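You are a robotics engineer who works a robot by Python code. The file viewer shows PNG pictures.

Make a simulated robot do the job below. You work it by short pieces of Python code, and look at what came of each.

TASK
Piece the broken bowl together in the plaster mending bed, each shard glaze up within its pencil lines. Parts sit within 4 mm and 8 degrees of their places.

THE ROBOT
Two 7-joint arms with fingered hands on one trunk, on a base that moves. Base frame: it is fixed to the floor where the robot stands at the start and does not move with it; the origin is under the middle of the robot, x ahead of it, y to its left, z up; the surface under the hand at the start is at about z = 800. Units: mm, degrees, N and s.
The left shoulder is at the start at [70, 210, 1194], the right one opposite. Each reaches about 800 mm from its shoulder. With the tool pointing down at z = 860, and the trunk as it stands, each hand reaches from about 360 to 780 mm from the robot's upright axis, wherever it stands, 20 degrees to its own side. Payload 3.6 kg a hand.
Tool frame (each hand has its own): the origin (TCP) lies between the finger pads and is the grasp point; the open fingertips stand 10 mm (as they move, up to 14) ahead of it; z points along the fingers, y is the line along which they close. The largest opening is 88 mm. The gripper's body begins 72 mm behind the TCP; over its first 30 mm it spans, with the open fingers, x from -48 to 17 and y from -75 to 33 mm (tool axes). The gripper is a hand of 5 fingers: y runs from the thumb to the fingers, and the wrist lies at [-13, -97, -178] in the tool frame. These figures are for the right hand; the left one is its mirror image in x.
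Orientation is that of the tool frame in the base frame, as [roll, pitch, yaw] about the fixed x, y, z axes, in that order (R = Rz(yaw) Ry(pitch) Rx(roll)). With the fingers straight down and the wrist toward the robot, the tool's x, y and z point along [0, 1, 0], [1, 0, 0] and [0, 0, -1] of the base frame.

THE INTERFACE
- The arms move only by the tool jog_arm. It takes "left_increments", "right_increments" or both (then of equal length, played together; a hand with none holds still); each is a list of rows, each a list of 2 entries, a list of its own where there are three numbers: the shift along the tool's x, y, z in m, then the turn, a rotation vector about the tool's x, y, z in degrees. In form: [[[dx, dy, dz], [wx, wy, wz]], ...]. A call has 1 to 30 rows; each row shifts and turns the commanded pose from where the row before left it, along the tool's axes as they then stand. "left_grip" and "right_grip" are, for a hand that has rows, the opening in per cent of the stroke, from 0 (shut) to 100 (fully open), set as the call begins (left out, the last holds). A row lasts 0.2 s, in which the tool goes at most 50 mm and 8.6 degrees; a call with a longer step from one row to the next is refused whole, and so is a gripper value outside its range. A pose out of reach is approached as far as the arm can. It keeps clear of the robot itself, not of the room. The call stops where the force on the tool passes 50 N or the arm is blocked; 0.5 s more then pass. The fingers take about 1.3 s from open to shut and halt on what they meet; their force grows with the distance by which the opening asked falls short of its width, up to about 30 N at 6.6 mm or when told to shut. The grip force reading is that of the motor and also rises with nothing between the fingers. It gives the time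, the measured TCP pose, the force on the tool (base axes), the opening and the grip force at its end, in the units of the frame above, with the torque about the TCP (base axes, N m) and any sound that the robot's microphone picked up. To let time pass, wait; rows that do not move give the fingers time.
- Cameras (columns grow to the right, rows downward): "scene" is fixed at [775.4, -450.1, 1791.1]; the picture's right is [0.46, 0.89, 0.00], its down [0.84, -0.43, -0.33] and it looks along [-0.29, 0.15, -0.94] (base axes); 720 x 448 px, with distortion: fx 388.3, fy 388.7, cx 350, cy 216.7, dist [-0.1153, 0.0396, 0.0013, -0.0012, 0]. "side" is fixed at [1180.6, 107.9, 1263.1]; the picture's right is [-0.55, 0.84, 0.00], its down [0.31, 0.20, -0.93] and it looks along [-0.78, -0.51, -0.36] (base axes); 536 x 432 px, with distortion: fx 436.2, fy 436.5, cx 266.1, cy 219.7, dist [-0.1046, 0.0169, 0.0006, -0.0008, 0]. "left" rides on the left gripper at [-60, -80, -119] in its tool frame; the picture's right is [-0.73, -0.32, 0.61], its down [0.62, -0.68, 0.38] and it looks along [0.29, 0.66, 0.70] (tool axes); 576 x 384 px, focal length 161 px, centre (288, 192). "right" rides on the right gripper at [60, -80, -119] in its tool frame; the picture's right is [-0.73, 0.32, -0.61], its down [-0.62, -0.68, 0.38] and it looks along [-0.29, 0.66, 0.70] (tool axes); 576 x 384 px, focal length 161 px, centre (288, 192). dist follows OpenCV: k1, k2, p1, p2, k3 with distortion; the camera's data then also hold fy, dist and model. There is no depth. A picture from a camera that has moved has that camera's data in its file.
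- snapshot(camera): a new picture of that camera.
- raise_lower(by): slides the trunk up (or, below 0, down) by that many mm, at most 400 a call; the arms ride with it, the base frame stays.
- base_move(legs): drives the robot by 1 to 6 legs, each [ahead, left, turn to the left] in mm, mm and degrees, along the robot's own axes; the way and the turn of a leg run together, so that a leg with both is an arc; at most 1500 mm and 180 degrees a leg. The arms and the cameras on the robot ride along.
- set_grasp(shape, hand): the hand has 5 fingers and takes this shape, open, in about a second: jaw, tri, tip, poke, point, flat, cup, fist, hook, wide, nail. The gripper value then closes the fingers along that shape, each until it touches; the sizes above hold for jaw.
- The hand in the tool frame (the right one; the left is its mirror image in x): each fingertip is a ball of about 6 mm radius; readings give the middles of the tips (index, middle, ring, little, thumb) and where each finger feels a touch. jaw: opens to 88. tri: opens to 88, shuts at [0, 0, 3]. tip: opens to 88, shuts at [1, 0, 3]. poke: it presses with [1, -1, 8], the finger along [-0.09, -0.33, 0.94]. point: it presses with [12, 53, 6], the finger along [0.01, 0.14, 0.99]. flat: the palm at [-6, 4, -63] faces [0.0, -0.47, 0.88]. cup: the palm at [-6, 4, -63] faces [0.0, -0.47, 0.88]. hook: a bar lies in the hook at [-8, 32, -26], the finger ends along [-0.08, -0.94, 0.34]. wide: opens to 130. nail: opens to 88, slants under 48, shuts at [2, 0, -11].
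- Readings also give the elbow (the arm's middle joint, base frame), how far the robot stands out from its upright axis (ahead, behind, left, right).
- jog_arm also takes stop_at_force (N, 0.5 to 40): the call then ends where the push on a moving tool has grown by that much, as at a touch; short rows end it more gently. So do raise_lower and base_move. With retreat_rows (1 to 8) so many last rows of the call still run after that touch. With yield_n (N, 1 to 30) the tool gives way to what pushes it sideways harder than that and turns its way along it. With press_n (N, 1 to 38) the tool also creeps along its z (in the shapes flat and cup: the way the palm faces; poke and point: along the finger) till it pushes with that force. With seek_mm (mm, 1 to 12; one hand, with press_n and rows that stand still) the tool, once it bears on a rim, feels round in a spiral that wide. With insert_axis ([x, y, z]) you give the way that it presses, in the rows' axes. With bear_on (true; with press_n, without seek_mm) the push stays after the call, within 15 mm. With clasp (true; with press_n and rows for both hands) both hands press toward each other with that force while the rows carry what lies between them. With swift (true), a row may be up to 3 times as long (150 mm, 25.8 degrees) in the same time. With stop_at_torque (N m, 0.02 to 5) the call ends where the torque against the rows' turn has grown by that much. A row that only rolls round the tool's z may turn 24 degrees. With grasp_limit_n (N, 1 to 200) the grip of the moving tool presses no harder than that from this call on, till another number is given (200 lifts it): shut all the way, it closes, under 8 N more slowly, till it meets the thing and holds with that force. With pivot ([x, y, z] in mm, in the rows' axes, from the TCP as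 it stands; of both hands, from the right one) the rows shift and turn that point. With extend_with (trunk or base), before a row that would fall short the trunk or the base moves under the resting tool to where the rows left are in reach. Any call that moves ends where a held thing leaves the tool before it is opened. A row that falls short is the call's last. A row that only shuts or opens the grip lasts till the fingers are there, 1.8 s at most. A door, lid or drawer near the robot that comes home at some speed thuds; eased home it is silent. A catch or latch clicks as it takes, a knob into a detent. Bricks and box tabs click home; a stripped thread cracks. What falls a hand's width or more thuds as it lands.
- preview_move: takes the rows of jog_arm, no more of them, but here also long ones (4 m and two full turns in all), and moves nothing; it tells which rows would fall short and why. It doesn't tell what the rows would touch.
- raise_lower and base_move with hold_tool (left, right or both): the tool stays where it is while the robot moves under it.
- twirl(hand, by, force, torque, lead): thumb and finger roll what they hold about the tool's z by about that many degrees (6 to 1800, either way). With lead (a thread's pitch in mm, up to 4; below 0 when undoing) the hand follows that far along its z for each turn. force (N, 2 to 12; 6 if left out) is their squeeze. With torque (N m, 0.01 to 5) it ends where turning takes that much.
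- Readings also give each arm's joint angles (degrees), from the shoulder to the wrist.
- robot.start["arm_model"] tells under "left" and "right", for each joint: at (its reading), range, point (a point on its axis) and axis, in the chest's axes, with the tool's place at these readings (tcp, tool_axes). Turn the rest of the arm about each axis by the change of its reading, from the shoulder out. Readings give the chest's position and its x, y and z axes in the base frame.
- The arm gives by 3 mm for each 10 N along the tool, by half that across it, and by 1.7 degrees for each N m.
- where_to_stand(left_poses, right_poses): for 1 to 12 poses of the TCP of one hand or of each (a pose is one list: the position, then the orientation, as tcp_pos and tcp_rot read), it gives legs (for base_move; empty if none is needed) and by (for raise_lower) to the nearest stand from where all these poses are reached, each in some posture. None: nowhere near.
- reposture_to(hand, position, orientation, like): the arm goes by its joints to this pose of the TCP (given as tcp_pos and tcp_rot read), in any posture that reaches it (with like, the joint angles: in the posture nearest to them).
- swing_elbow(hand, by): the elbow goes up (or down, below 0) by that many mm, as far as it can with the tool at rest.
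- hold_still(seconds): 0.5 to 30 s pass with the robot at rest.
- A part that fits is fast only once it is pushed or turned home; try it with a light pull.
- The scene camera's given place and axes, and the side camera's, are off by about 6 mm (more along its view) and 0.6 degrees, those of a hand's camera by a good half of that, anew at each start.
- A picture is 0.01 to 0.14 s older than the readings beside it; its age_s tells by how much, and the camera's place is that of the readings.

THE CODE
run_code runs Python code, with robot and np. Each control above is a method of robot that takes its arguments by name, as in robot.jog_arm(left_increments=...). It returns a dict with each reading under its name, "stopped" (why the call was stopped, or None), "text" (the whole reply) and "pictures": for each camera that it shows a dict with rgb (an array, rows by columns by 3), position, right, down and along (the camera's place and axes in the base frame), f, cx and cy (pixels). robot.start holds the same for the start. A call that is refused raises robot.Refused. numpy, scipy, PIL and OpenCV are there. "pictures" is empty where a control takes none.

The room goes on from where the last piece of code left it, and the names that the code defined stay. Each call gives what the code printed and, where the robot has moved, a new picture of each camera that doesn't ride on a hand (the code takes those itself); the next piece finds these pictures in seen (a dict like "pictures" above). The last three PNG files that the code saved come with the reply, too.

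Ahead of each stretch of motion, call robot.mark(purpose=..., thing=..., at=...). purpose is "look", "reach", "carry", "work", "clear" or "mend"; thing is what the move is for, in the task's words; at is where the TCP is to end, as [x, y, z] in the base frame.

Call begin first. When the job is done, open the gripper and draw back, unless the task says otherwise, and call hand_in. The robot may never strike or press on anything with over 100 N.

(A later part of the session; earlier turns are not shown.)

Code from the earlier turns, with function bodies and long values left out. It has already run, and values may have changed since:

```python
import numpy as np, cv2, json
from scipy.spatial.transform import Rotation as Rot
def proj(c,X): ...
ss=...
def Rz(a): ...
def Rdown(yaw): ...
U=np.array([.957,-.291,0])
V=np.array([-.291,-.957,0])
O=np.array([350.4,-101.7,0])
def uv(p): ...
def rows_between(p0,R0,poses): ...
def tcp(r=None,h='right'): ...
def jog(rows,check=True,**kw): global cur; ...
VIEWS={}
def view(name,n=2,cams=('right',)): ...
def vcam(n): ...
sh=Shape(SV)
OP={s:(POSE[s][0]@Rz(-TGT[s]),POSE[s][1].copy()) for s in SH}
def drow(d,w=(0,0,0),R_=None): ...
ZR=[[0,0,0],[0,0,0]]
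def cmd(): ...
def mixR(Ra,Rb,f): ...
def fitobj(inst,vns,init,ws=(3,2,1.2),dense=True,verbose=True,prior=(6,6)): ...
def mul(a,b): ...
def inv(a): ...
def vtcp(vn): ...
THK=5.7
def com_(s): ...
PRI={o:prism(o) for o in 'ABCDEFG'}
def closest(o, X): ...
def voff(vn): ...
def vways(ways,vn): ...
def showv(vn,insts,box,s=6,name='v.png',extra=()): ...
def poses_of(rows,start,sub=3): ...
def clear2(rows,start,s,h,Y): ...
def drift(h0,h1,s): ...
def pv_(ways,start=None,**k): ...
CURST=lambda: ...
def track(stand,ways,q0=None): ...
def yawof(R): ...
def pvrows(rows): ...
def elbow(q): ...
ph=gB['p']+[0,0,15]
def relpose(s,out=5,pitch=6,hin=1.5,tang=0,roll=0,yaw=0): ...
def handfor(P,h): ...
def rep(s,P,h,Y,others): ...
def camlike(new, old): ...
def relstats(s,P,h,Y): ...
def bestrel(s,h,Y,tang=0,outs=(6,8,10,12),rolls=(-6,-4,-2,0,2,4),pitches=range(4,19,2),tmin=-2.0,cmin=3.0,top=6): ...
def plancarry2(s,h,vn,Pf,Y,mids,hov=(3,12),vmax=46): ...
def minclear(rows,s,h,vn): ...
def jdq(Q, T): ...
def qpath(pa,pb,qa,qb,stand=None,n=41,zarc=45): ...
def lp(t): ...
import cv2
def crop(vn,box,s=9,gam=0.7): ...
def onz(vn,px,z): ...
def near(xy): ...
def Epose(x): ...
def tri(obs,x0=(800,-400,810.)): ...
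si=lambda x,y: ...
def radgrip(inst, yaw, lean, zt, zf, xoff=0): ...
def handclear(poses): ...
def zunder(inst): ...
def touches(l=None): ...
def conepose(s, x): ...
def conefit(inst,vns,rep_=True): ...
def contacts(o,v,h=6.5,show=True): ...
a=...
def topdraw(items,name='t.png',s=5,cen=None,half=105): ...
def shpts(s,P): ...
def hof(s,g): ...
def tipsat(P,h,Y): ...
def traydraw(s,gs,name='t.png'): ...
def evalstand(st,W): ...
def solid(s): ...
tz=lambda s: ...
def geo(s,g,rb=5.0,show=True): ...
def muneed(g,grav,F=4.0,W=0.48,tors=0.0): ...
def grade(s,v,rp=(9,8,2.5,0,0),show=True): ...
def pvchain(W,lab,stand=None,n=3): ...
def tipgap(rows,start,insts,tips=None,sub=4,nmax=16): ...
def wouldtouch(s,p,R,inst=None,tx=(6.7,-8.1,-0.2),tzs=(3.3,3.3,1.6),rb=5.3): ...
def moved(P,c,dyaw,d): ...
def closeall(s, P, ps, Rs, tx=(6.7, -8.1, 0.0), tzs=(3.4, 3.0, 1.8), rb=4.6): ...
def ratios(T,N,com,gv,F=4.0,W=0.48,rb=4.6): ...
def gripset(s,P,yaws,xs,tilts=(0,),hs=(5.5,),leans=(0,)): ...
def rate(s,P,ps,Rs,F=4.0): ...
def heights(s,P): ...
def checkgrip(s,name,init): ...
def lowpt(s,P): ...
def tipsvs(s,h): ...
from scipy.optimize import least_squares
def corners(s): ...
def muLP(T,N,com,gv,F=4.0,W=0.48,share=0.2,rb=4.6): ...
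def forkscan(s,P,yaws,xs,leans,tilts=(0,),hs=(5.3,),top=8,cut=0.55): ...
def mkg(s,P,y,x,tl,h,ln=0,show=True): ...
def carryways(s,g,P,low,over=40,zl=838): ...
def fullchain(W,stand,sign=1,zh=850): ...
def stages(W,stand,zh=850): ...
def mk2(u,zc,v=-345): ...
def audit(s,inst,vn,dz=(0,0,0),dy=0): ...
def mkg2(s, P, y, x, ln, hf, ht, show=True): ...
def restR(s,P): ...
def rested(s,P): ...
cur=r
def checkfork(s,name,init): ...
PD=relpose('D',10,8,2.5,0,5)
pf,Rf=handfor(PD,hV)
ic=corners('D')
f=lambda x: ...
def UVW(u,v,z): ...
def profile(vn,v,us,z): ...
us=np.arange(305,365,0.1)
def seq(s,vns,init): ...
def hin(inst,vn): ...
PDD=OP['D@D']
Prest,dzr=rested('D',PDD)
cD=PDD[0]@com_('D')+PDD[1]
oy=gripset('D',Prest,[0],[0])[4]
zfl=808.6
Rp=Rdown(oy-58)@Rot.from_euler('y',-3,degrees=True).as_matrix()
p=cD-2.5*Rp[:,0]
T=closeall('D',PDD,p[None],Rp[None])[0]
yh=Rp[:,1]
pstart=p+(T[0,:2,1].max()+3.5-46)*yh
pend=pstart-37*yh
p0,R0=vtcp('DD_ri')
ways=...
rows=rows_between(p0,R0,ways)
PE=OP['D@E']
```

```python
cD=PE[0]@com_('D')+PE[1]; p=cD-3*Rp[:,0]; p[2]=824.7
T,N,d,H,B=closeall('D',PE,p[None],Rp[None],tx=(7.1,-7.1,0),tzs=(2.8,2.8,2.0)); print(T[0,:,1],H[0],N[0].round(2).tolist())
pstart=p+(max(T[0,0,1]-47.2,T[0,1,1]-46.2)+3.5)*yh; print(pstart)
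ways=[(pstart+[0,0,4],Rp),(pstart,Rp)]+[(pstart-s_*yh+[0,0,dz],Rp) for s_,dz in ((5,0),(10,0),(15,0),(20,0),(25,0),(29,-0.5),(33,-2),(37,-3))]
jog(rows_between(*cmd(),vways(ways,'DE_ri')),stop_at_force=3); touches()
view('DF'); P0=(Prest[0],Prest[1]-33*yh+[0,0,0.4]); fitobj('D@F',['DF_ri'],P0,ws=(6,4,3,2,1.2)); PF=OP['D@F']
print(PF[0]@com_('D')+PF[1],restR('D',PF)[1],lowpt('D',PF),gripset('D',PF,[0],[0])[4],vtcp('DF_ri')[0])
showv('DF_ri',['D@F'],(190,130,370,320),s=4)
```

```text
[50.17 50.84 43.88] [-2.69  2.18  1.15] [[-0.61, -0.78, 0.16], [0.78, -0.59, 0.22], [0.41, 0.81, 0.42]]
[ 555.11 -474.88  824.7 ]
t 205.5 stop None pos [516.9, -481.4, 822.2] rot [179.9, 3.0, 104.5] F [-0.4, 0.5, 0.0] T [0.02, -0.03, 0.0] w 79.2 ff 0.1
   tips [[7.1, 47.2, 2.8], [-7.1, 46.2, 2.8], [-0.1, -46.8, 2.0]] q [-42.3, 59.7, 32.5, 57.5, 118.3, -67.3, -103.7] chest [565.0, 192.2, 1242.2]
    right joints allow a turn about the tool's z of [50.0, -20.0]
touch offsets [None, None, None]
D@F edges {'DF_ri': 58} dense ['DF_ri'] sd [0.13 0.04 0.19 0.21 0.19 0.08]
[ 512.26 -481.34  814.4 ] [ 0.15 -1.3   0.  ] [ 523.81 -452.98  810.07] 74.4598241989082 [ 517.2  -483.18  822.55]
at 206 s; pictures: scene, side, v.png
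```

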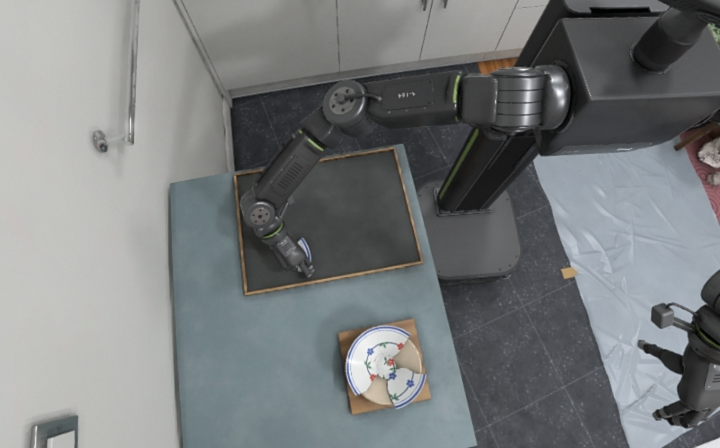

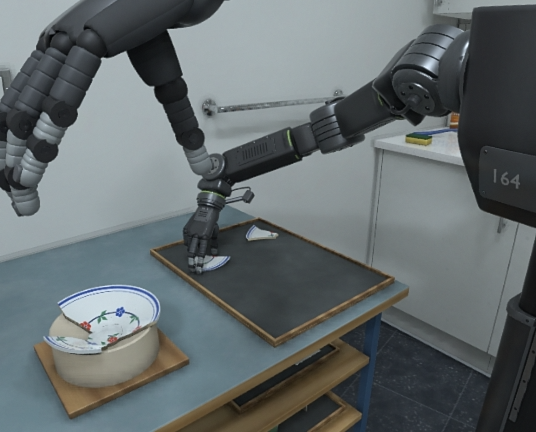

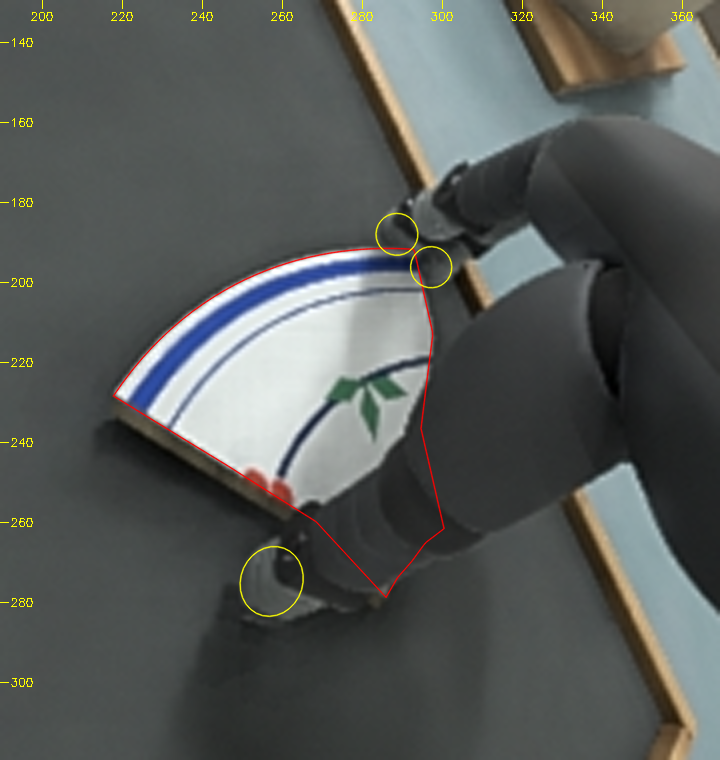

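```python
Ps,dzv=rested('D',PF); dzv=0.6; print(dzv)
gF=mkg2('D',Ps,-59,-2.5,-13,6.3,5.4); gp=gF['p']+1.0*gF['R'][:,1]*[1,1,0]+[0,0,dzv]
p0,R0=vtcp('DF_ri')
ways=[(np.r_[0.3*p0[:2]+0.7*gp[:2],p0[2]+0.5],mixR(R0,gF['R'],0.5)),(gp+[0,0,3.5],gF['R']),(gp+[0,0,1.5],gF['R']),(gp,gF['R'])]
for w in [(p0,R0)]+ways:
    B=np.array(cur['right_fingertips'])[[0,1,4]]@w[1].T+w[0]; Xo=(B-PF[1])@PF[0]; print(closest('D',Xo)[1].round(1),(B[:,2]-809.4).round(1),uv(B[1]))
robot.mark(purpose='reach',thing='shard D on the tray',at=[float(x) for x in gp])
jog(rows_between(*cmd(),vways(ways,'DF_ri'))+[ZR],stop_at_force=2.5); touches()
P_,p_,R_=checkfork('D','DG',Ps); print((p_-gF['p'])@R_, np.degrees(Rot.from_matrix(gF['R'].T@R_).as_rotvec()), restR('D',OP['D@DG'])[1])
showv('DG_ri',['D@DG'],(190,130,370,320),s=4)
```

```text
0.6
(-59, -2.5, -13, 6.3, 5.4) tilt -3.8 p [ 520.5 -481.5  818.1] Y [ 41.8  42.  -41.9] H [1.1 2.3 4.6] [[-0.54, -0.73, -0.41], [0.78, -0.62, -0.02], [0.15, 0.92, 0.37]] mu 0.50 comx 3.5 h [ 6.4 10.1  5.4]
[ 4.3  5.5 14.1] [10.  10.8 11.1] [314. 299.]
[ 7.7  7.3 10.7] [11.5 13.4 10.1] [316. 296.]
[9.2 8.  8.5] [11.6 14.7  7.9] [317. 294.]
[9.1 7.3 8. ] [ 9.6 12.7  5.9] [317. 294.]
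[9.3 7.1 7.9] [ 8.1 11.2  4.4] [317. 294.]
t 206.7 stop None pos [520.9, -480.3, 817.7] rot [176.3, 12.6, 105.4] F [0.2, 0.2, 0.4] T [0.0, 0.01, 0.01] w 79.2 ff 0.0
   tips [[7.1, 47.2, 2.8], [-7.1, 46.2, 2.8], [-0.1, -46.8, 2.0]] q [-44.5, 52.9, 38.7, 63.5, 117.3, -62.6, -111.4] chest [565.1, 192.2, 1242.2]
    right_touch [None, None, None, None, [0.4, -47.7, 7.7]]
    right joints allow a turn about the tool's z of [60.0, -90.0]
touch offsets [None, None, [0.4, -0.9, 4.7]]
D@DG edges {'DG_ri': 46} dense ['DG_ri'] sd [0.18 0.07 0.22 0.2  0.2  0.09]
tcp [ 522.67 -479.27  818.05] Y [ 40.9  39.1 -43.2] H [1.8 2.9 4.5] [[-0.51, -0.76, -0.41], [0.78, -0.62, -0.01], [0.15, 0.92, 0.37]] h [6.1 9.5 5.5] com [ 4.5 -9.6  3.8]
[ 1.59  2.66 -0.09] [0.31 0.36 0.1 ] [ 0.67 -0.76  0.  ]
at 207 s; pictures: scene, side, v.png
```

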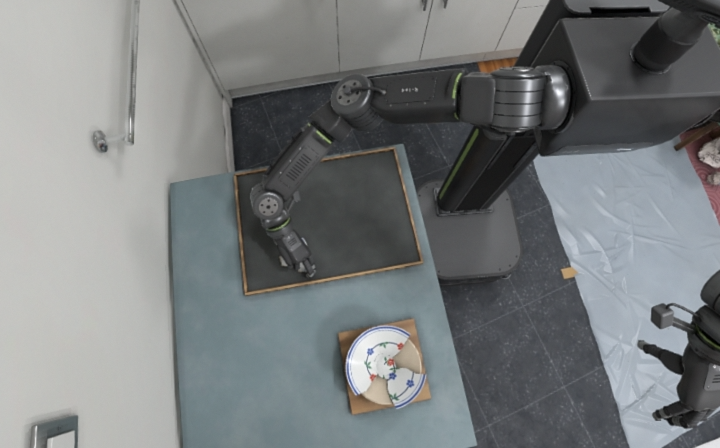

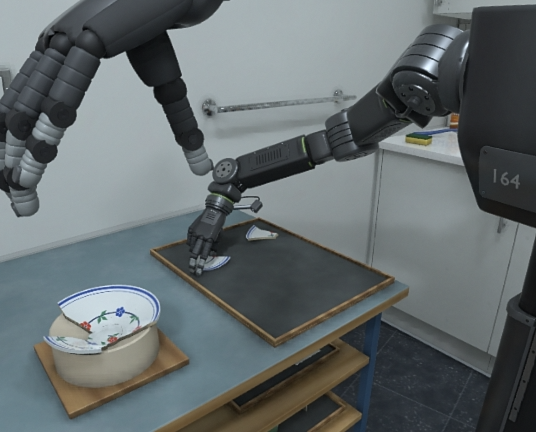

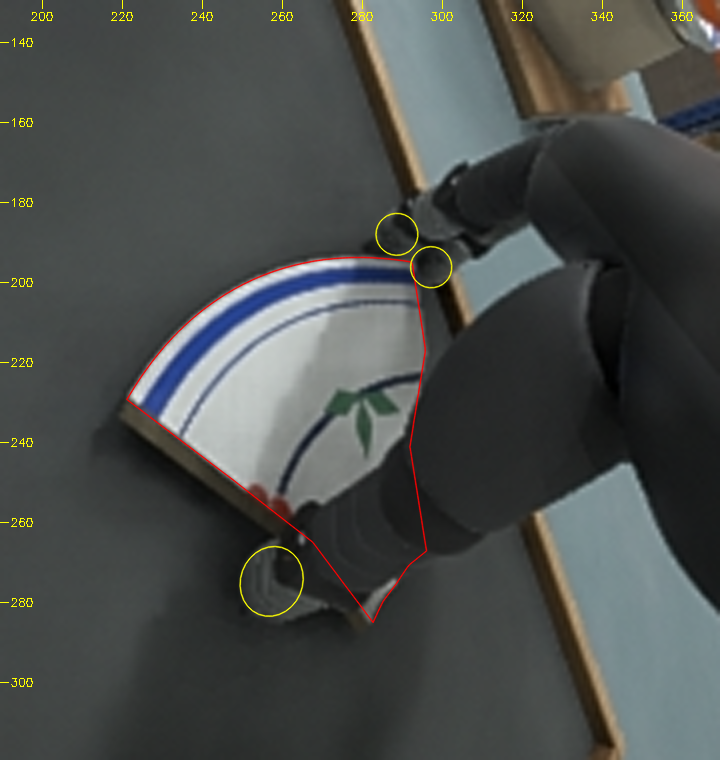

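```python
jog([ZR]*2,right_grip=0,grasp_limit_n=2.2); touches()
view('DH'); fitobj('D@H',['DH_ri'],OP['D@DG']); hU=mul(inv(vtcp('DH_ri')[::-1]),OP['D@H']); tipsvs('D',hU)
print(np.degrees(Rot.from_matrix(OP['D@H'][0]@OP['D@DG'][0].T).as_rotvec()))
showv('DH_ri',['D@H'],(190,130,370,320),s=4)
```

```text
t 208.0 stop None pos [521.0, -480.0, 818.1] rot [176.3, 13.0, 105.3] F [-1.3, -0.4, 2.8] T [-0.07, 0.08, 0.0] w 68.6 ff 2.5
   tips [[6.6, 41.8, 3.5], [-7.2, 41.1, 2.6], [-0.3, -41.8, 2.2]] q [-44.5, 52.7, 38.9, 63.7, 117.3, -62.4, -111.5] chest [564.8, 192.7, 1242.2]
    left_mean force [0.31, 0.05, -0.01]
    right_mean force [-0.41, -0.18, 1.42]
    right_touch [[3.9, 38.3, 2.3], [-2.6, 37.7, 2.8], None, None, [2.0, -44.0, 7.2]]
    right joints allow a turn about the tool's z of [60.0, -90.0]
touch offsets [[-3.3, -3.5, -0.7], [4.6, -3.4, -0.2], [2.0, -2.2, 4.2]]
D@H edges {'DH_ri': 56} dense ['DH_ri'] sd [0.17 0.06 0.19 0.2  0.18 0.08]
d [3.74 5.04 4.19] H [0.94 1.28 4.52] N [[-0.52, -0.75, -0.41], [0.78, -0.63, 0.01], [0.16, 0.92, 0.36]] com [ 4.63 -8.62  4.36]
[-0.49 -1.4   0.58]
at 208 s; pictures: scene, side, v.png
```

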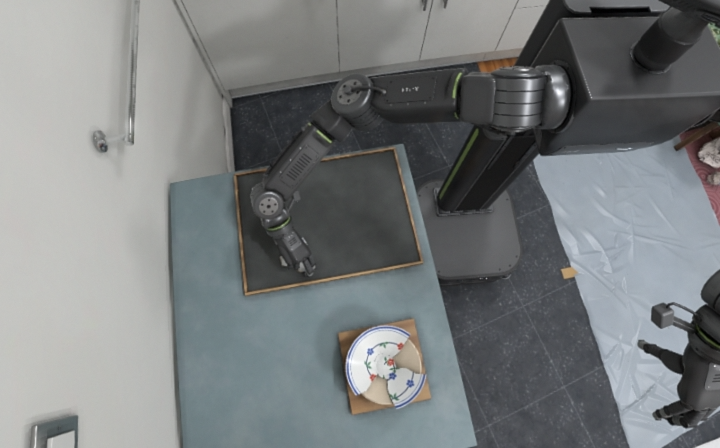

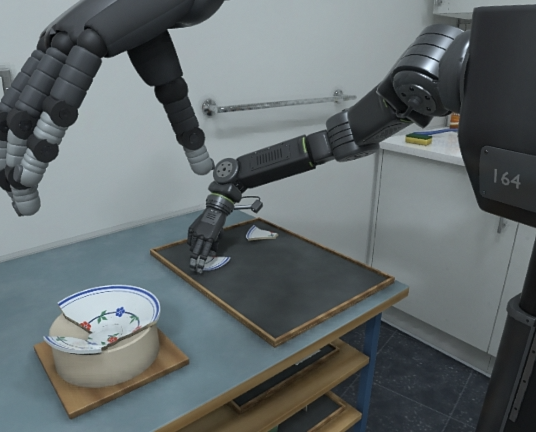

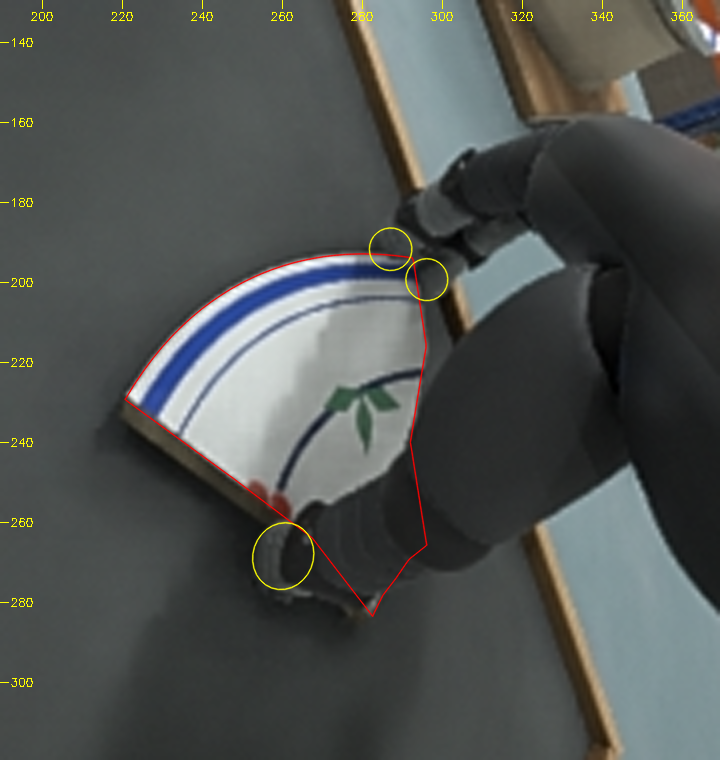

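```python
YD=np.array(cur['right_fingertips'])[[0,1,4],1]
# expected in-hand pose after the carry: the thumb side has crept down 2 mm
Rx_=Rot.from_rotvec(np.radians([-1.8,0,0])).as_matrix(); piv=np.array([0,30,3.]); hP=(Rx_@hU[0],Rx_@(hU[1]-piv)+piv); tipsvs('D',hP)
for tg in (0,-1.5): print(tg); bestrel('D',hP,YD,tang=tg,outs=(8,10,12),rolls=(-2,0,2,4,6),pitches=range(2,15,2),top=4)
PD=relpose('D',11,7,2.5,-1,3); rep('D',PD,hP,YD,['F@b','C@b','G@b'])
pf,Rf=handfor(PD,hP); p0,R0=vtcp('DH_ri'); nrm=Rz(81)@np.array([-0.3,0,0.95])
ph=pf+[0,0,10]
def bez(pts,n):
    from scipy.interpolate import CubicSpline
    pts=np.array(pts); t=np.r_[0,np.cumsum(np.linalg.norm(np.diff(pts,axis=0),axis=1))]; return CubicSpline(t,pts,bc_type='natural'),t[-1]
a=p0+[0,0,9]
pts=[a,a+[14,5,14],a+[80,35,40],[700,-392,902],[790,-358,920],ph+[-22,-3,16],ph]
cs_,Ltot=bez(pts,0); steps=np.array([20,36,46,47,47,47,47,44,34,20,9.]); print(Ltot,steps.sum()); ss=np.cumsum(steps)*Ltot/steps.sum()
ways=[(p0+[0,0,2.5],R0),(a,R0)]+[(cs_(s_),mixR(R0,Rf,np.clip((s_/Ltot-0.1)/0.8,0,1))) for s_ in ss]
rowsC=rows_between(*cmd(),vways(ways,'DH_ri')); print([round(np.linalg.norm(r[0])*1000) for r in rowsC],[round(np.linalg.norm(r[1]),1) for r in rowsC])
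clear2(rowsC,(p0,R0),'D',hP,YD); print(pvrows(rowsC+[drow([0,0,-10],R_=Rf)]))
print(handclear(poses_of(rowsC,(p0,R0),sub=2)))
for w in ways: print(w[0].round())
```

```text
d [3.87 5.04 4.95] H [1.28 1.68 2.18] N [[-0.52, -0.77, -0.39], [0.78, -0.63, 0.03], [0.16, 0.93, 0.33]] com [ 4.63 -8.56  5.58]
0
out,pitch,hin,roll (8, 8, 2.5, 6) tips -1.6 low 1.4 hi 5.0 com [ 3.91 -0.34 12.37] drop 10.0
out,pitch,hin,roll (10, 10, 2.5, 4) tips -1.8 low 2.0 hi 4.6 com [ 4.78 -0.22 14.74] drop 11.8
out,pitch,hin,roll (12, 10, 2.5, 4) tips -1.6 low 2.0 hi 4.7 com [ 6.78 -0.22 15.96] drop 11.8
out,pitch,hin,roll (10, 12, 1.5, 4) tips -2.0 low 1.0 hi 3.7 com [ 3.61 -0.22 14.86] drop 12.7
-1.5
out,pitch,hin,roll (12, 2, 2.5, 2) tips -1.7 low 2.2 hi 4.0 com [11.04 -1.61 11.1 ] drop 4.4
out,pitch,hin,roll (12, 4, 3.5, 0) tips -1.3 low 3.4 hi 4.6 com [10.04 -1.5  13.36] drop 7.3
out,pitch,hin,roll (12, 6, 2.5, 0) tips -1.5 low 2.4 hi 3.7 com [ 9.  -1.5 13.6] drop 8.1
out,pitch,hin,roll (12, 6, 3.5, 0) tips -0.5 low 3.4 hi 4.7 com [ 9.  -1.5 14.6] drop 9.1
Traceback (most recent call last):
  File "code243", line 5, in <module>
    PD=relpose('D',11,7,2.5,-1,3); rep('D',PD,hP,YD,['F@b','C@b','G@b'])
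                                   ~~~^^^^^^^^^^^^^^^^^^^^^^^^^^^^^^^^^^
  File "code115", line 23, in rep
    print('tips',tc,'open',tc2,'low %.1f inner h %.1f..%.1f'%(hh[r<76].min(),hh[r0<30].min(),hh[r0<30].max()),'com',Q.T@c,'gaps',gapto(P,s,others))
                                                                                                                                 ~~~~~^^^^^^^^^^^^
  File "code115", line 12, in gapto
    Rm,t=OP[o+'@b']; Xo=(X-t)@Rm; Q,d,H=closest(o,Xo)
         ~~^^^^^^^^
KeyError: 'F@b@b'
at 208 s; pictures: none, as the robot has not moved
```

```python
PD=relpose('D',11,7,2.5,-1,3); rep('D',PD,hP,YD,['F','C','G'])
pf,Rf=handfor(PD,hP); p0,R0=vtcp('DH_ri')
ph=pf+[0,0,10]
def bez(pts,n):
    from scipy.interpolate import CubicSpline
    pts=np.array(pts,float); t=np.r_[0,np.cumsum(np.linalg.norm(np.diff(pts,axis=0),axis=1))]; return CubicSpline(t,pts,bc_type='natural'),t[-1]
a=p0+[0,0,9]
pts=[a,a+[14,5,14],a+[80,35,40],[700,-392,902],[790,-358,920],ph+[-22,-3,16],ph]
cs_,Ltot=bez(pts,0); steps=np.array([20,36,46,47,47,47,47,44,34,20,9.]); print(Ltot,steps.sum()); ss=np.cumsum(steps)*Ltot/steps.sum()
ways=[(p0+[0,0,2.5],R0),(a,R0)]+[(cs_(s_),mixR(R0,Rf,np.clip((s_/Ltot-0.1)/0.8,0,1))) for s_ in ss]
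rowsC=rows_between(*cmd(),vways(ways,'DH_ri')); print([round(np.linalg.norm(r[0])*1000) for r in rowsC],[round(np.linalg.norm(r[1]),1) for r in rowsC])
clear2(rowsC,(p0,R0),'D',hP,YD); print(pvrows(rowsC+[drow([0,0,-10],R_=Rf)]))
print(handclear(poses_of(rowsC,(p0,R0),sub=2)))
for w in ways: print(w[0].round())
print(voff('DH_ri'),cmd()[0],tcp()[0],p0)
```

```text
tips [79.64 73.9   1.76] open [80.54 74.8  -3.19] low 2.1 inner h 2.1..4.6 com [ 7.46 -1.17 13.6 ] gaps {'F': 5.2, 'C': 2.0, 'G': 11.0}
395.63888597563704 397.0
[2, 6, 20, 35, 47, 47, 47, 46, 47, 45, 34, 20, 9] [np.float64(0.0), np.float64(0.0), np.float64(0.0), np.float64(2.0), np.float64(5.7), np.float64(5.8), np.float64(5.8), np.float64(5.8), np.float64(5.8), np.float64(5.5), np.float64(2.9), np.float64(0.0), np.float64(0.0)]
shard clearance [-0.04  3.8  12.69 26.8  38.64 46.21 55.35 64.43 -0.37 -1.05 16.32 12.89 11.62]
tip clearance [-0.86  2.97 11.87 26.08 39.5  49.81 61.65 21.89 27.31 13.19 15.6  12.15  9.04]
every row is in reach
[185.71 185.84 186.17 186.17 178.96 171.75 156.21 140.71 118.67  96.85  75.92  55.56  37.2   23.    16.66  25.21  34.94  36.9   19.61  11.16  12.13  14.86
  12.22   9.12   7.03   4.84]
[ 522. -482.  822.]
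[ 522. -482.  828.]
[ 535. -477.  842.]
[ 564. -465.  858.]
[ 605. -445.  869.]
[ 645. -423.  882.]
[ 684. -401.  896.]
[ 723. -381.  909.]
[ 767. -364.  917.]
[ 810. -354.  921.]
[ 843. -349.  914.]
[ 859. -346.  903.]
[ 866. -346.  897.]
(array([ 0.76,  1.99, -1.26]), array([[ 1., -0., -0.],
       [ 0.,  1., -0.],
       [ 0.,  0.,  1.]])) [ 522.43 -479.82  817.78] [ 521.  -480.   818.1] [ 521.67 -481.8   819.05]
at 208 s; pictures: scene, side
```

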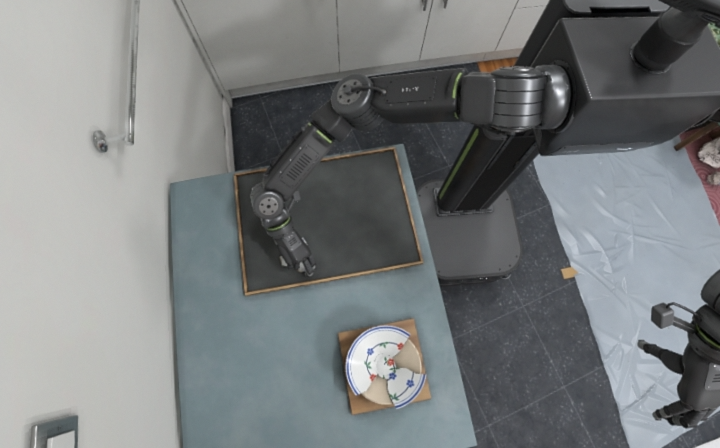

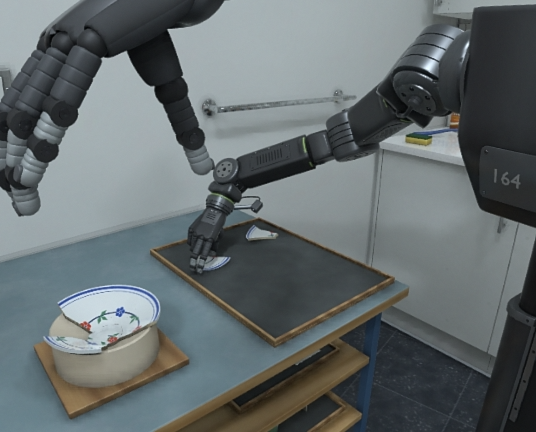

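```python
ph=pf+[0,0,11]
pts=[a,a+[14,5,14],a+[80,35,44],[700,-390,915],[785,-355,934],ph+[-24,-2,19],ph]
cs_,Ltot=bez(pts,0); steps=np.array([21,38,48,48,48,48,48,46,36,20,8.]); print(Ltot,steps.sum()); ss=np.cumsum(steps)*Ltot/steps.sum()
fr=[0,0,0,0,0.08,0.22,0.42,0.64,0.85,0.97,1]
ways=[(p0+[0,0,2.5],R0),(a,R0)]+[(cs_(s_),mixR(R0,Rf,f)) for s_,f in zip(ss,fr)]
rowsC=rows_between(*cmd(),vways(ways,'DH_ri')); print([round(np.linalg.norm(r[0])*1000) for r in rowsC],[round(float(np.linalg.norm(r[1])),1) for r in rowsC])
clear2(rowsC,(p0,R0),'D',hP,YD); print(pvrows(rowsC+[drow([0,0,-11],R_=Rf)]))
print(handclear(poses_of(rowsC,(p0,R0),sub=2))[12:])
q=np.array(cur['right_joint angles']); prev=(p0,R0)
for w in ways:
    e,mg,qa,qb=track(CURST(),[prev,w],q); q=qb[0]; prev=w; print(w[0].round(),q.round())
```

```text
404.81107679413543 409.0
[2, 6, 21, 37, 48, 47, 47, 48, 48, 46, 36, 20, 8] [0.0, 0.0, 0.0, 0.0, 0.0, 0.0, 3.2, 5.5, 7.9, 8.7, 8.3, 4.7, 1.2]
shard clearance [-0.04  3.8  12.87 28.15 44.57 59.61 75.69 89.64 24.77 21.11 26.04 14.56 12.62]
tip clearance [-0.86  2.97 12.04 27.32 43.74 58.79 75.16 35.05 36.9  25.25 22.24 12.94  9.96]
every row is in reach
[37.51 26.43 26.24 33.24 43.12 47.99 32.48 23.05 20.3  18.65 14.56 10.03  7.97  5.84]
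[ 522. -482.  822.] [ -43.   53.   39.   63.  116.  -63. -111.]
[ 522. -482.  828.] [ -44.   53.   40.   64.  116.  -64. -110.]
[ 536. -477.  842.] [ -46.   52.   43.   70.  114.  -62. -105.]
[ 566. -464.  860.] [-48.  51.  45.  79. 109. -60. -97.]
[ 608. -444.  874.] [-46.  50.  44.  89. 102. -59. -86.]
[ 646. -421.  891.] [-45.  50.  43.  97.  95. -57. -75.]
[ 684. -399.  908.] [-42.  52.  40. 102.  94. -58. -66.]
[ 724. -377.  924.] [-38.  58.  35. 103.  97. -57. -58.]
[ 767. -360.  934.] [-29.  65.  23.  99. 106. -55. -55.]
[ 812. -350.  930.] [ -7.  70.  -3.  89. 117. -55. -57.]
[ 845. -347.  916.] [ 12.  63. -17.  77. 120. -63. -60.]
[ 860. -346.  904.] [ 21.  59. -24.  68. 123. -67. -63.]
[ 866. -346.  898.] [ 24.  59. -29.  64. 126. -67. -65.]
at 208 s; pictures: scene, side
```

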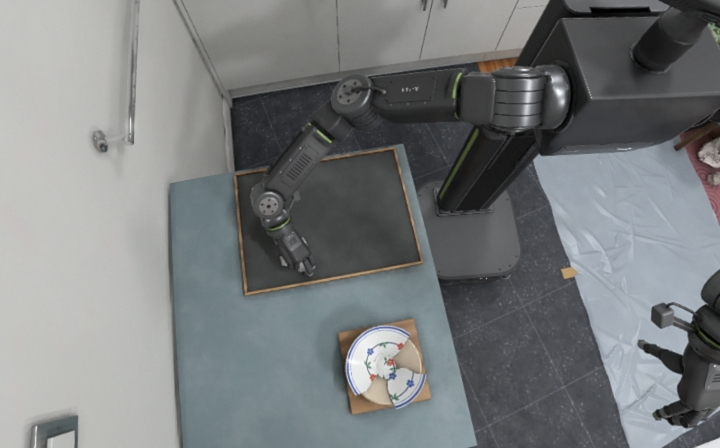

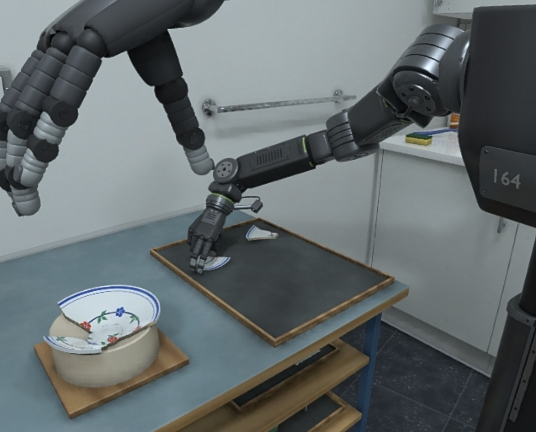

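```python
fr=[0,0,0,0.02,0.11,0.27,0.47,0.67,0.86,0.97,1]
ways=[(p0+[0,0,2.5],R0),(a,R0)]+[(cs_(s_),mixR(R0,Rf,f)) for s_,f in zip(ss,fr)]
rowsC=rows_between(*cmd(),vways(ways,'DH_ri')); print(max(float(np.linalg.norm(r[1])) for r in rowsC))
clear2(rowsC,(p0,R0),'D',hP,YD)
robot.mark(purpose='carry',thing='shard D',at=[float(x) for x in pf])
jog(rowsC); touches()
view('DI',cams=('right','side')); p_,R_=vtcp('DI_ri')
fitobj('D@I',['DI_ri'],mul((R_,p_),hP)); hI=mul(inv((R_,p_)),OP['D@I']); drift(hU,hI,'D'); tipsvs('D',hI); print(p_,ph)
showv('DI_ri',['D@I','F@b','C@b','G@b','B@b','E@b'],(150,90,400,384),s=3)
```

```text
7.8844554390710355
shard clearance [-0.04  3.8  12.87 28.15 44.57 59.63 74.98 88.54 23.51 20.04 25.74 14.56 12.62]
tip clearance [-0.86  2.97 12.04 27.32 43.74 58.71 74.89 35.19 37.43 24.93 22.12 12.94  9.96]
t 209.7 stop stopped in row 7 (right hand): the held thing left the tool; the commanded pose is now the measured one pos [611.7, -436.1, 875.3] rot [176.3, 12.3, 105.6] F [-0.6, -1.3, -0.5] T [0.03, -0.09, 0.02] w 52.7 ff 0.0
   tips [[6.6, 35.2, 2.8], [-8.1, 33.7, 3.0], [-0.3, -30.5, 1.4]] q [-49.4, 50.7, 45.0, 91.2, 103.5, -56.7, -84.4] chest [566.2, 192.0, 1240.8]
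    right joints allow a turn about the tool's z of [330.0, -90.0]
    stopped in row 7 (right hand) the held thing left the tool; the commanded pose is now the measured one
touch offsets [None, None, None]
D@I edges {'DI_ri': 0} dense ['DI_ri'] sd [3.66 2.08 3.64 3.09 2.35 2.73]
drift [-12.1    7.15   0.76] [ 32.46   7.34 -17.82]
d [20.42 23.03 19.36] H [-12.93 -17.18  17.3 ] N [[0.44, -0.33, 0.84], [-0.15, -0.07, 0.99], [-0.43, 0.24, -0.87]] com [-7.47 -1.47  5.12]
[ 611.08 -439.88  876.29] [ 866.16 -345.55  898.45]
at 210 s; pictures: scene, side, v.png
```

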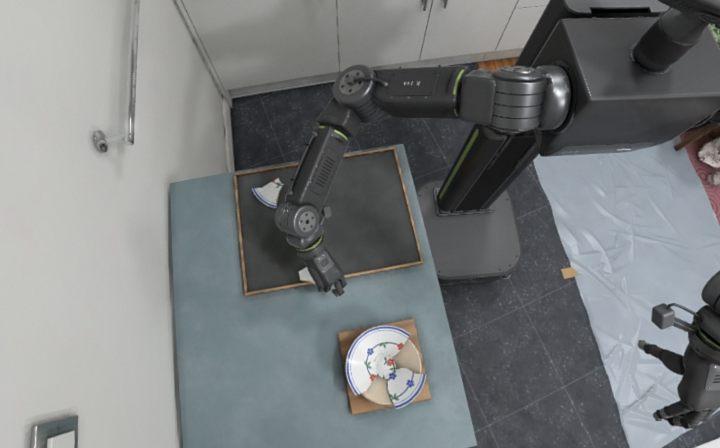

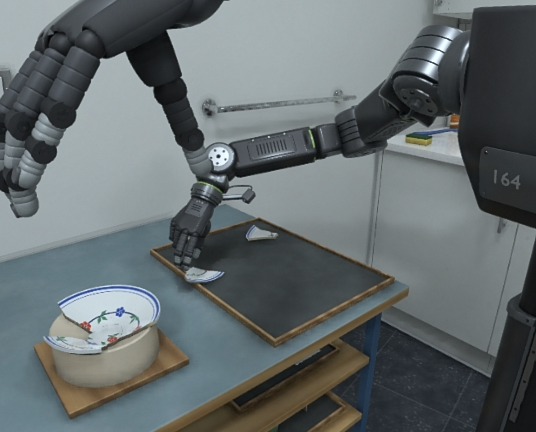

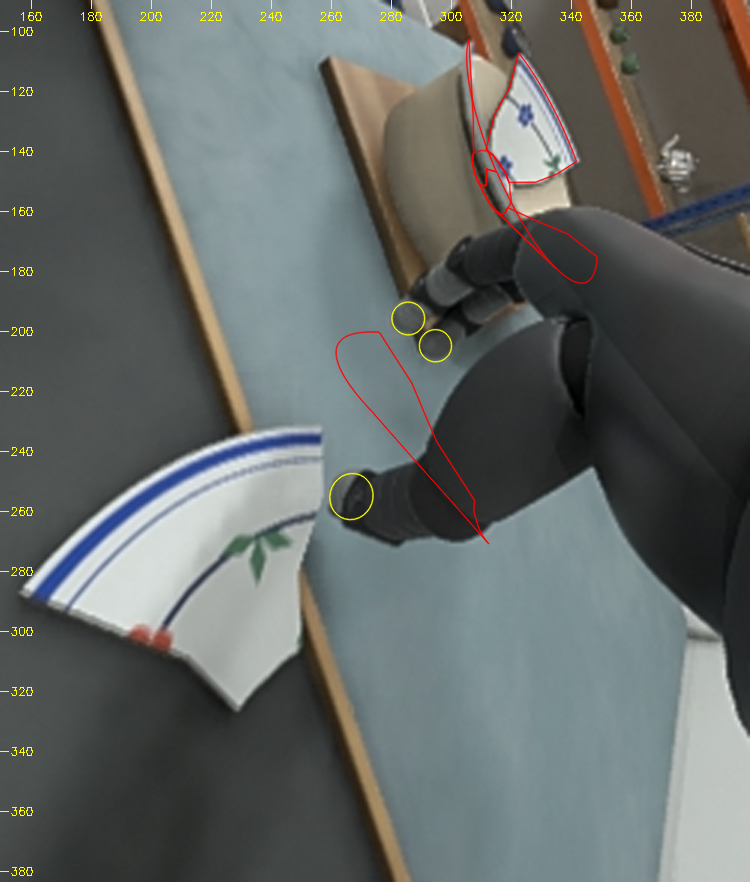

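```python
view('DJ',cams=('right','side','scene'))
I=[259,636,896,992]; Tg=np.array([(257,232),(158,287),(229,326),(250,307)],float)
cq=vcam('DJ_ri'); base_=Ps; cb=base_[0]@com_('D')+base_[1]
def mv6(x): 
    Rr=Rot.from_rotvec(np.radians(x[:3])).as_matrix(); return (Rr@base_[0],Rr@(base_[1]-cb)+cb+x[3:])
f=lambda x:np.r_[(proj(cq,shpts('D',mv6(x))[I])-Tg).ravel(),0.3*(x[5]-4),0.05*x[:2]]
r=least_squares(f,[0,-8,0,50,25,4]); print(r.x,r.fun)
fitobj('D@J',['DJ_ri'],mv6(r.x),ws=(5,3,2,1.2)); P=OP['D@J']; print(P[0]@com_('D')+P[1],restR('D',P)[1],lowpt('D',P),uv(P[0]@com_('D')+P[1]),gripset('D',P,[0],[0])[4])
X=(PRI['D']-[0,0,THK])@P[0].T+P[1]
def uvf(p): p=np.asarray(p)-O; return np.stack([p@U,p@V,p[...,2]],-1)
for i in list(ic)+[90,180,780,450]: print(i,uvf(X[i]).round(1))
showv('DJ_ri',['D@J'],(140,200,300,350),s=5)
pr=np.mean([profile('DJ_ri',v,us,814.8) for v in np.linspace(170,220,20)],0); print(uv(vcam('DJ_ri')['pos']),vcam('DJ_ri')['pos'][2],us[np.gradient(pr[:,0]).argmax()],us[np.gradient(pr[:,2]-pr[:,0]).argmax()],us[np.gradient(pr[:,2]).argmin()])
```

```text
[-0.06 -7.47 -0.94 57.65 26.96  3.23] [ 0.18  0.24 -0.07 -0.09  0.07  0.67 -0.08 -0.86 -0.23 -0.   -0.37]
D@J edges {'DJ_ri': 77} dense ['DJ_ri'] sd [0.09 0.07 0.21 0.24 0.28 0.08]
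[ 571.07 -453.59  815.25] [ 1.79  9.59 -0.  ] [ 551.19 -420.34  809.25] [314. 273.] 74.08673552573661
259 [357.5 251.9 825.5]
636 [264.7 255.  810.7]
896 [303.3 320.3 810. ]
992 [327.  318.8 814.2]
90 [335.  293.9 817. ]
180 [350.4 273.8 823.2]
780 [289.4 289.3 809.9]
450 [311.1 242.  811.3]
[231. 221.] 977.4485759245487 333.7000000000065 339.4000000000078 329.1000000000055
at 212 s; pictures: v.png
```

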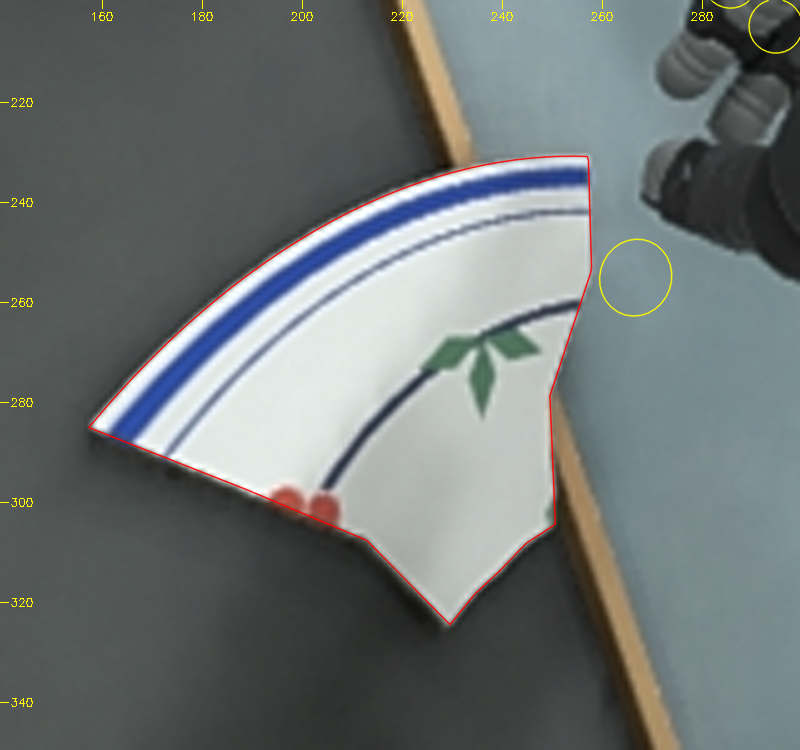

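```python
from matplotlib.path import Path if False else None
```

```text
Traceback (most recent call last):
  File "code248", line 1
    from matplotlib.path import Path if False else None
                                     ^^
SyntaxError: invalid syntax
at 212 s; pictures: none, as the robot has not moved
```

```python
def under(s,step=1.5):
    ol=PRI[s][:,:2]; lo=ol.min(0); hi=ol.max(0); X,Y=np.meshgrid(np.arange(lo[0],hi[0],step),np.arange(lo[1],hi[1],step)); xy=np.c_[X.ravel(),Y.ravel()]
    cnt=ol.astype(np.float32); m=np.array([cv2.pointPolygonTest(cnt,(float(a),float(b)),False)>0 for a,b in xy]); xy=np.vstack([xy[m],ol[::2]])
    return np.c_[xy,np.hypot(xy[:,0],xy[:,1])*sh.tn-THK]
UD={'D':under('D'),'A':under('A')}
PJ=OP['D@J']; W_=uvf(UD['D']@PJ[0].T+PJ[1])
m=(W_[:,0]>333.7)&(W_[:,0]<339.5); i=W_[m][:,2].argmin(); print('over ridge',W_[m][i]); print('floor',W_[W_[:,2].argmin()])
for v0 in range(245,325,10):
    m=(abs(W_[:,1]-v0)<5); print(v0,W_[m][W_[m][:,2].argmin()].round(1), (W_[m&(abs(W_[:,0]-334.5)<1)][:,2].min().round(1) if (m&(abs(W_[:,0]-334.5)<1)).any() else None))
E_=uvf((PRI['D']-[0,0,THK])@PJ[0].T+PJ[1]); Et=uvf(shpts('D',PJ))
for i in range(636,897,26): print(i,E_[i].round(1),Et[i].round(1))
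```

```text
over ridge [333.74 272.95 816.27]
floor [284.88 246.5  809.25]
245 [284.9 246.5 809.3] 816.4
255 [285.6 251.5 809.3] 816.3
265 [288.4 260.  809.4] 816.3
275 [291.4 270.3 809.4] 816.2
285 [294.4 280.5 809.5] 816.2
295 [298.9 290.6 809.6] 816.3
305 [301.9 300.9 809.7] None
315 [304.9 311.1 809.8] None
636 [264.7 255.  810.7] [263.8 252.2 815.5]
662 [269.2 261.2 810.5] [268.3 258.3 815.3]
688 [273.7 267.4 810.3] [272.8 264.5 815.2]
714 [278.2 273.5 810.2] [277.3 270.7 815. ]
740 [282.7 279.7 810.1] [281.8 276.9 814.9]
766 [287. 286. 810.] [286.2 283.1 814.8]
792 [291.4 292.2 809.9] [290.6 289.3 814.7]
818 [295.4 298.6 809.8] [294.5 295.8 814.7]
844 [298.  305.8 809.9] [297.2 303.  814.7]
870 [300.6 313.1 809.9] [299.8 310.2 814.8]
896 [303.3 320.3 810. ] [302.4 317.4 814.9]
at 212 s; pictures: none, as the robot has not moved
```

```python
from scipy.optimize import minimize
from scipy.spatial import ConvexHull
HU={s:UD[s][ConvexHull(UD[s]).vertices] for s in UD}
def dragpose(s,P0,icorner,psi,cuv,zc,zf,x0=None):
    c=com_(s); k=PRI[s][icorner]-[0,0,THK]; R1=Rz(psi)@P0[0]
    def mk(x):
        R=Rot.from_rotvec([x[0]/50,x[1]/50,0]).as_matrix()@R1
        t=UVW(cuv[0],cuv[1],0)-R@c; t[2]=zc-(R@k)[2]; return R,t
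    hu=HU[s][::2]
    r=minimize(lambda x:(mk(x)[0]@c+mk(x)[1])[2],[0,0] if x0 is None else x0,constraints=dict(type='ineq',fun=lambda x:hu@mk(x)[0][2]+mk(x)[1][2]-zf),method='SLSQP')
    return mk(r.x)
def ridgeclear(s,P,lo=333.7,hi=339.6,top=815.75,ax=0):
    W_=uvf(UD[s]@P[0].T+P[1]); dx=np.maximum(np.maximum(lo-W_[:,ax],W_[:,ax]-hi),0); dz=W_[:,2]-top
    return np.where(dx>0,np.hypot(dx,np.maximum(dz,0)),dz).min()
for psi in (0,-10,-20,-25,-30,-35):
    print(psi,[ (zc,round(ridgeclear('D',dragpose('D',PJ,259,psi,(336,273),zc,809.25)),1)) for zc in (828,832,836,840,844)])
print(uvf(PJ[0]@com_('D')+PJ[1]))
```

```text
0 [(828, np.float64(-6.1)), (832, np.float64(-5.9)), (836, np.float64(-5.6)), (840, np.float64(-5.4)), (844, np.float64(-5.2))]
-10 [(828, np.float64(-4.6)), (832, np.float64(-3.8)), (836, np.float64(-3.1)), (840, np.float64(-2.6)), (844, np.float64(-2.2))]
-20 [(828, np.float64(-5.1)), (832, np.float64(-3.6)), (836, np.float64(-2.0)), (840, np.float64(-0.4)), (844, np.float64(0.9))]
-25 [(828, np.float64(-5.4)), (832, np.float64(-4.2)), (836, np.float64(-2.7)), (840, np.float64(-1.0)), (844, np.float64(0.5))]
-30 [(828, np.float64(-5.7)), (832, np.float64(-4.6)), (836, np.float64(-3.3)), (840, np.float64(-1.8)), (844, np.float64(-0.3))]
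-35 [(828, np.float64(-6.0)), (832, np.float64(-5.1)), (836, np.float64(-3.8)), (840, np.float64(-2.6)), (844, np.float64(-1.3))]
[313.58 272.54 815.25]
at 212 s; pictures: none, as the robot has not moved
```

```python
def gripH(s,P,yaw,x,Hs=None,ht=None,zf=809.25,R0=None,show=True,x0=(-10,-10,0)):
    # hand pose with given depths (index, middle, thumb); ht: thumb height over the floor instead of its depth
    c=P[0]@com_(s)+P[1]; st={'y':0.0}
    def mk(v):
        R=Rdown(yaw)@Rot.from_euler('x',v[0],degrees=True).as_matrix()@Rot.from_euler('y',v[1],degrees=True).as_matrix()
        return c+x*R[:,0]+st['y']*R[:,1]-(4+v[2])*R[:,2],R
    def res(v):
        p,R=mk(v); T,N,d,H,B=closeall(s,P,p[None],R[None])
        return np.r_[H[0,0]-Hs[0],H[0,1]-Hs[1],(B[0,2,2]-zf-ht) if ht is not None else H[0,2]-Hs[2]]
    v=np.array(x0,float)
    for _ in range(2):
        v=least_squares(res,v,diff_step=None,x_scale=[1,3,1],method='lm').x
        p,R=mk(v); T=closeall(s,P,p[None],R[None])[0]; st['y']+=(T[0,:2,1].mean()+T[0,2,1])/2
    p,R=mk(v); T,N,d,H,B=closeall(s,P,p[None],R[None])
    g=dict(p=p,R=R,Y=T[0,:,1],hand=mul(inv((R,p)),P),N=N[0],H=H[0],T=T[0]); g['com_t']=g['hand'][0]@com_(s)+g['hand'][1]
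    if show: print('yaw',yaw,'x',x,'tilt,lean',v[:2].round(1),'p',p.round(1),'Y',g['Y'].round(1),'H',g['H'].round(1),N[0].round(2).tolist(),'d',d[0].round(1),'com',g['com_t'].round(1),'h',(B[0,:,2]-zf).round(1))
    return g
closeall.__defaults__=((6.8,-7.4,-0.2),(3.4,2.9,2.2),4.6)
for yw,x in ((15,-3),(15,-5),(12,-3),(12,-1)): gJ=gripH('D',PJ,yw,x,(2.0,3.5),5.2,x0=(-10,-12,0))
gJ=gripH('D',PJ,13,-3,(2.0,3.5),5.2,x0=(-10,-12,0))
hJ=gJ['hand']; c0=uvf(PJ[0]@com_('D')+PJ[1]); zc0=((PRI['D'][259]-[0,0,THK])@PJ[0].T+PJ[1])[2]
seqP=[]
for f,zc in ((0.0,830),(0.15,835),(0.35,839),(0.55,842),(0.75,844),(0.9,845),(1.0,845)):
    P=dragpose('D',PJ,259,-22*min(1,f*1.25+0.1),(c0[0]+(335.2-c0[0])*f,c0[1]),zc,809.25); seqP.append(P); p,R=handfor(P,hJ)
    print(f,round(ridgeclear('D',P),1),p.round(1),round(yawof(R)),'tilt %.1f'%np.degrees(np.arcsin(R[2,1])),'thumb h %.1f'%((gJ['T'][2]@R.T+p)[2]-809.25),restR('D',P)[1].round(1))
print(pv_([(gJ['p']+[0,0,20],gJ['R']),(gJ['p'],gJ['R'])]+[handfor(P,hJ) for P in seqP],start=tcp()))
```

```text
yaw 15 x -3 tilt,lean [ -8.8 -17.2] p [ 578.7 -452.8  822.9] Y [ 40.5  42.6 -41.5] H [2.  3.5 1.3] [[-0.55, -0.76, -0.36], [0.78, -0.62, 0.03], [0.16, 0.94, 0.31]] d [4.6 4.6 4.6] com [ 3.  -8.7  5.7] h [14.6 19.6  5.2]
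yaw 15 x -5 tilt,lean [ -9.2 -14.3] p [ 579.  -455.1  823.1] Y [ 42.3  40.1 -41.2] H [2.  3.5 1.3] [[-0.5, -0.78, -0.39], [0.78, -0.63, 0.06], [0.14, 0.94, 0.32]] d [4.6 4.6 4.6] com [ 5.  -8.5  5.5] h [15.6 19.2  5.2]
yaw 12 x -3 tilt,lean [ -9.2 -12.9] p [ 578.5 -453.6  823.1] Y [ 42.6  40.1 -41.3] H [2.  3.5 1.4] [[-0.53, -0.75, -0.38], [0.74, -0.66, 0.08], [0.18, 0.93, 0.31]] d [4.6 4.6 4.6] com [ 3.  -8.4  6.1] h [15.9 19.1  5.2]
yaw 12 x -1 tilt,lean [ -8.9 -16.1] p [ 578.1 -451.3  822.9] Y [ 40.8  42.5 -41.6] H [2.  3.5 1.4] [[-0.58, -0.73, -0.35], [0.75, -0.66, 0.04], [0.2, 0.93, 0.3]] d [4.6 4.6 4.6] com [ 1.  -8.5  6.4] h [14.9 19.5  5.2]
yaw 13 x -3 tilt,lean [ -9.1 -14.4] p [ 578.6 -453.3  823. ] Y [ 41.9  40.9 -41.4] H [2.  3.5 1.4] [[-0.53, -0.76, -0.37], [0.76, -0.65, 0.06], [0.17, 0.93, 0.31]] d [4.6 4.6 4.6] com [ 3.  -8.5  6. ] h [15.5 19.3  5.2]
0.0 2.6 [ 578.2 -453.9  824.8] 11 tilt 12.9 thumb h 4.3 [ 1.7 13.2 -0. ]
0.15 4.0 [ 580.7 -455.3  827.2] 7 tilt 16.6 thumb h 4.1 [ 2.4 16.6 -0. ]
0.35 4.6 [ 584.3 -457.2  829.1] 1 tilt 19.5 thumb h 4.1 [ 3.9 19.1 -0. ]
0.55 4.3 [ 587.9 -459.   830.6] -4 tilt 21.8 thumb h 4.0 [ 5.8 20.7 -0. ]
0.75 3.1 [ 591.7 -460.7  831.5] -9 tilt 23.3 thumb h 4.0 [ 7.7 21.6 -0. ]
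0.9 2.3 [ 594.6 -461.6  832. ] -9 tilt 24.0 thumb h 4.0 [ 7.8 22.3 -0. ]
1.0 1.6 [ 596.7 -462.2  832. ] -9 tilt 24.0 thumb h 4.0 [ 7.8 22.3 -0. ]
every row is in reach
at 212 s; pictures: scene, side
```

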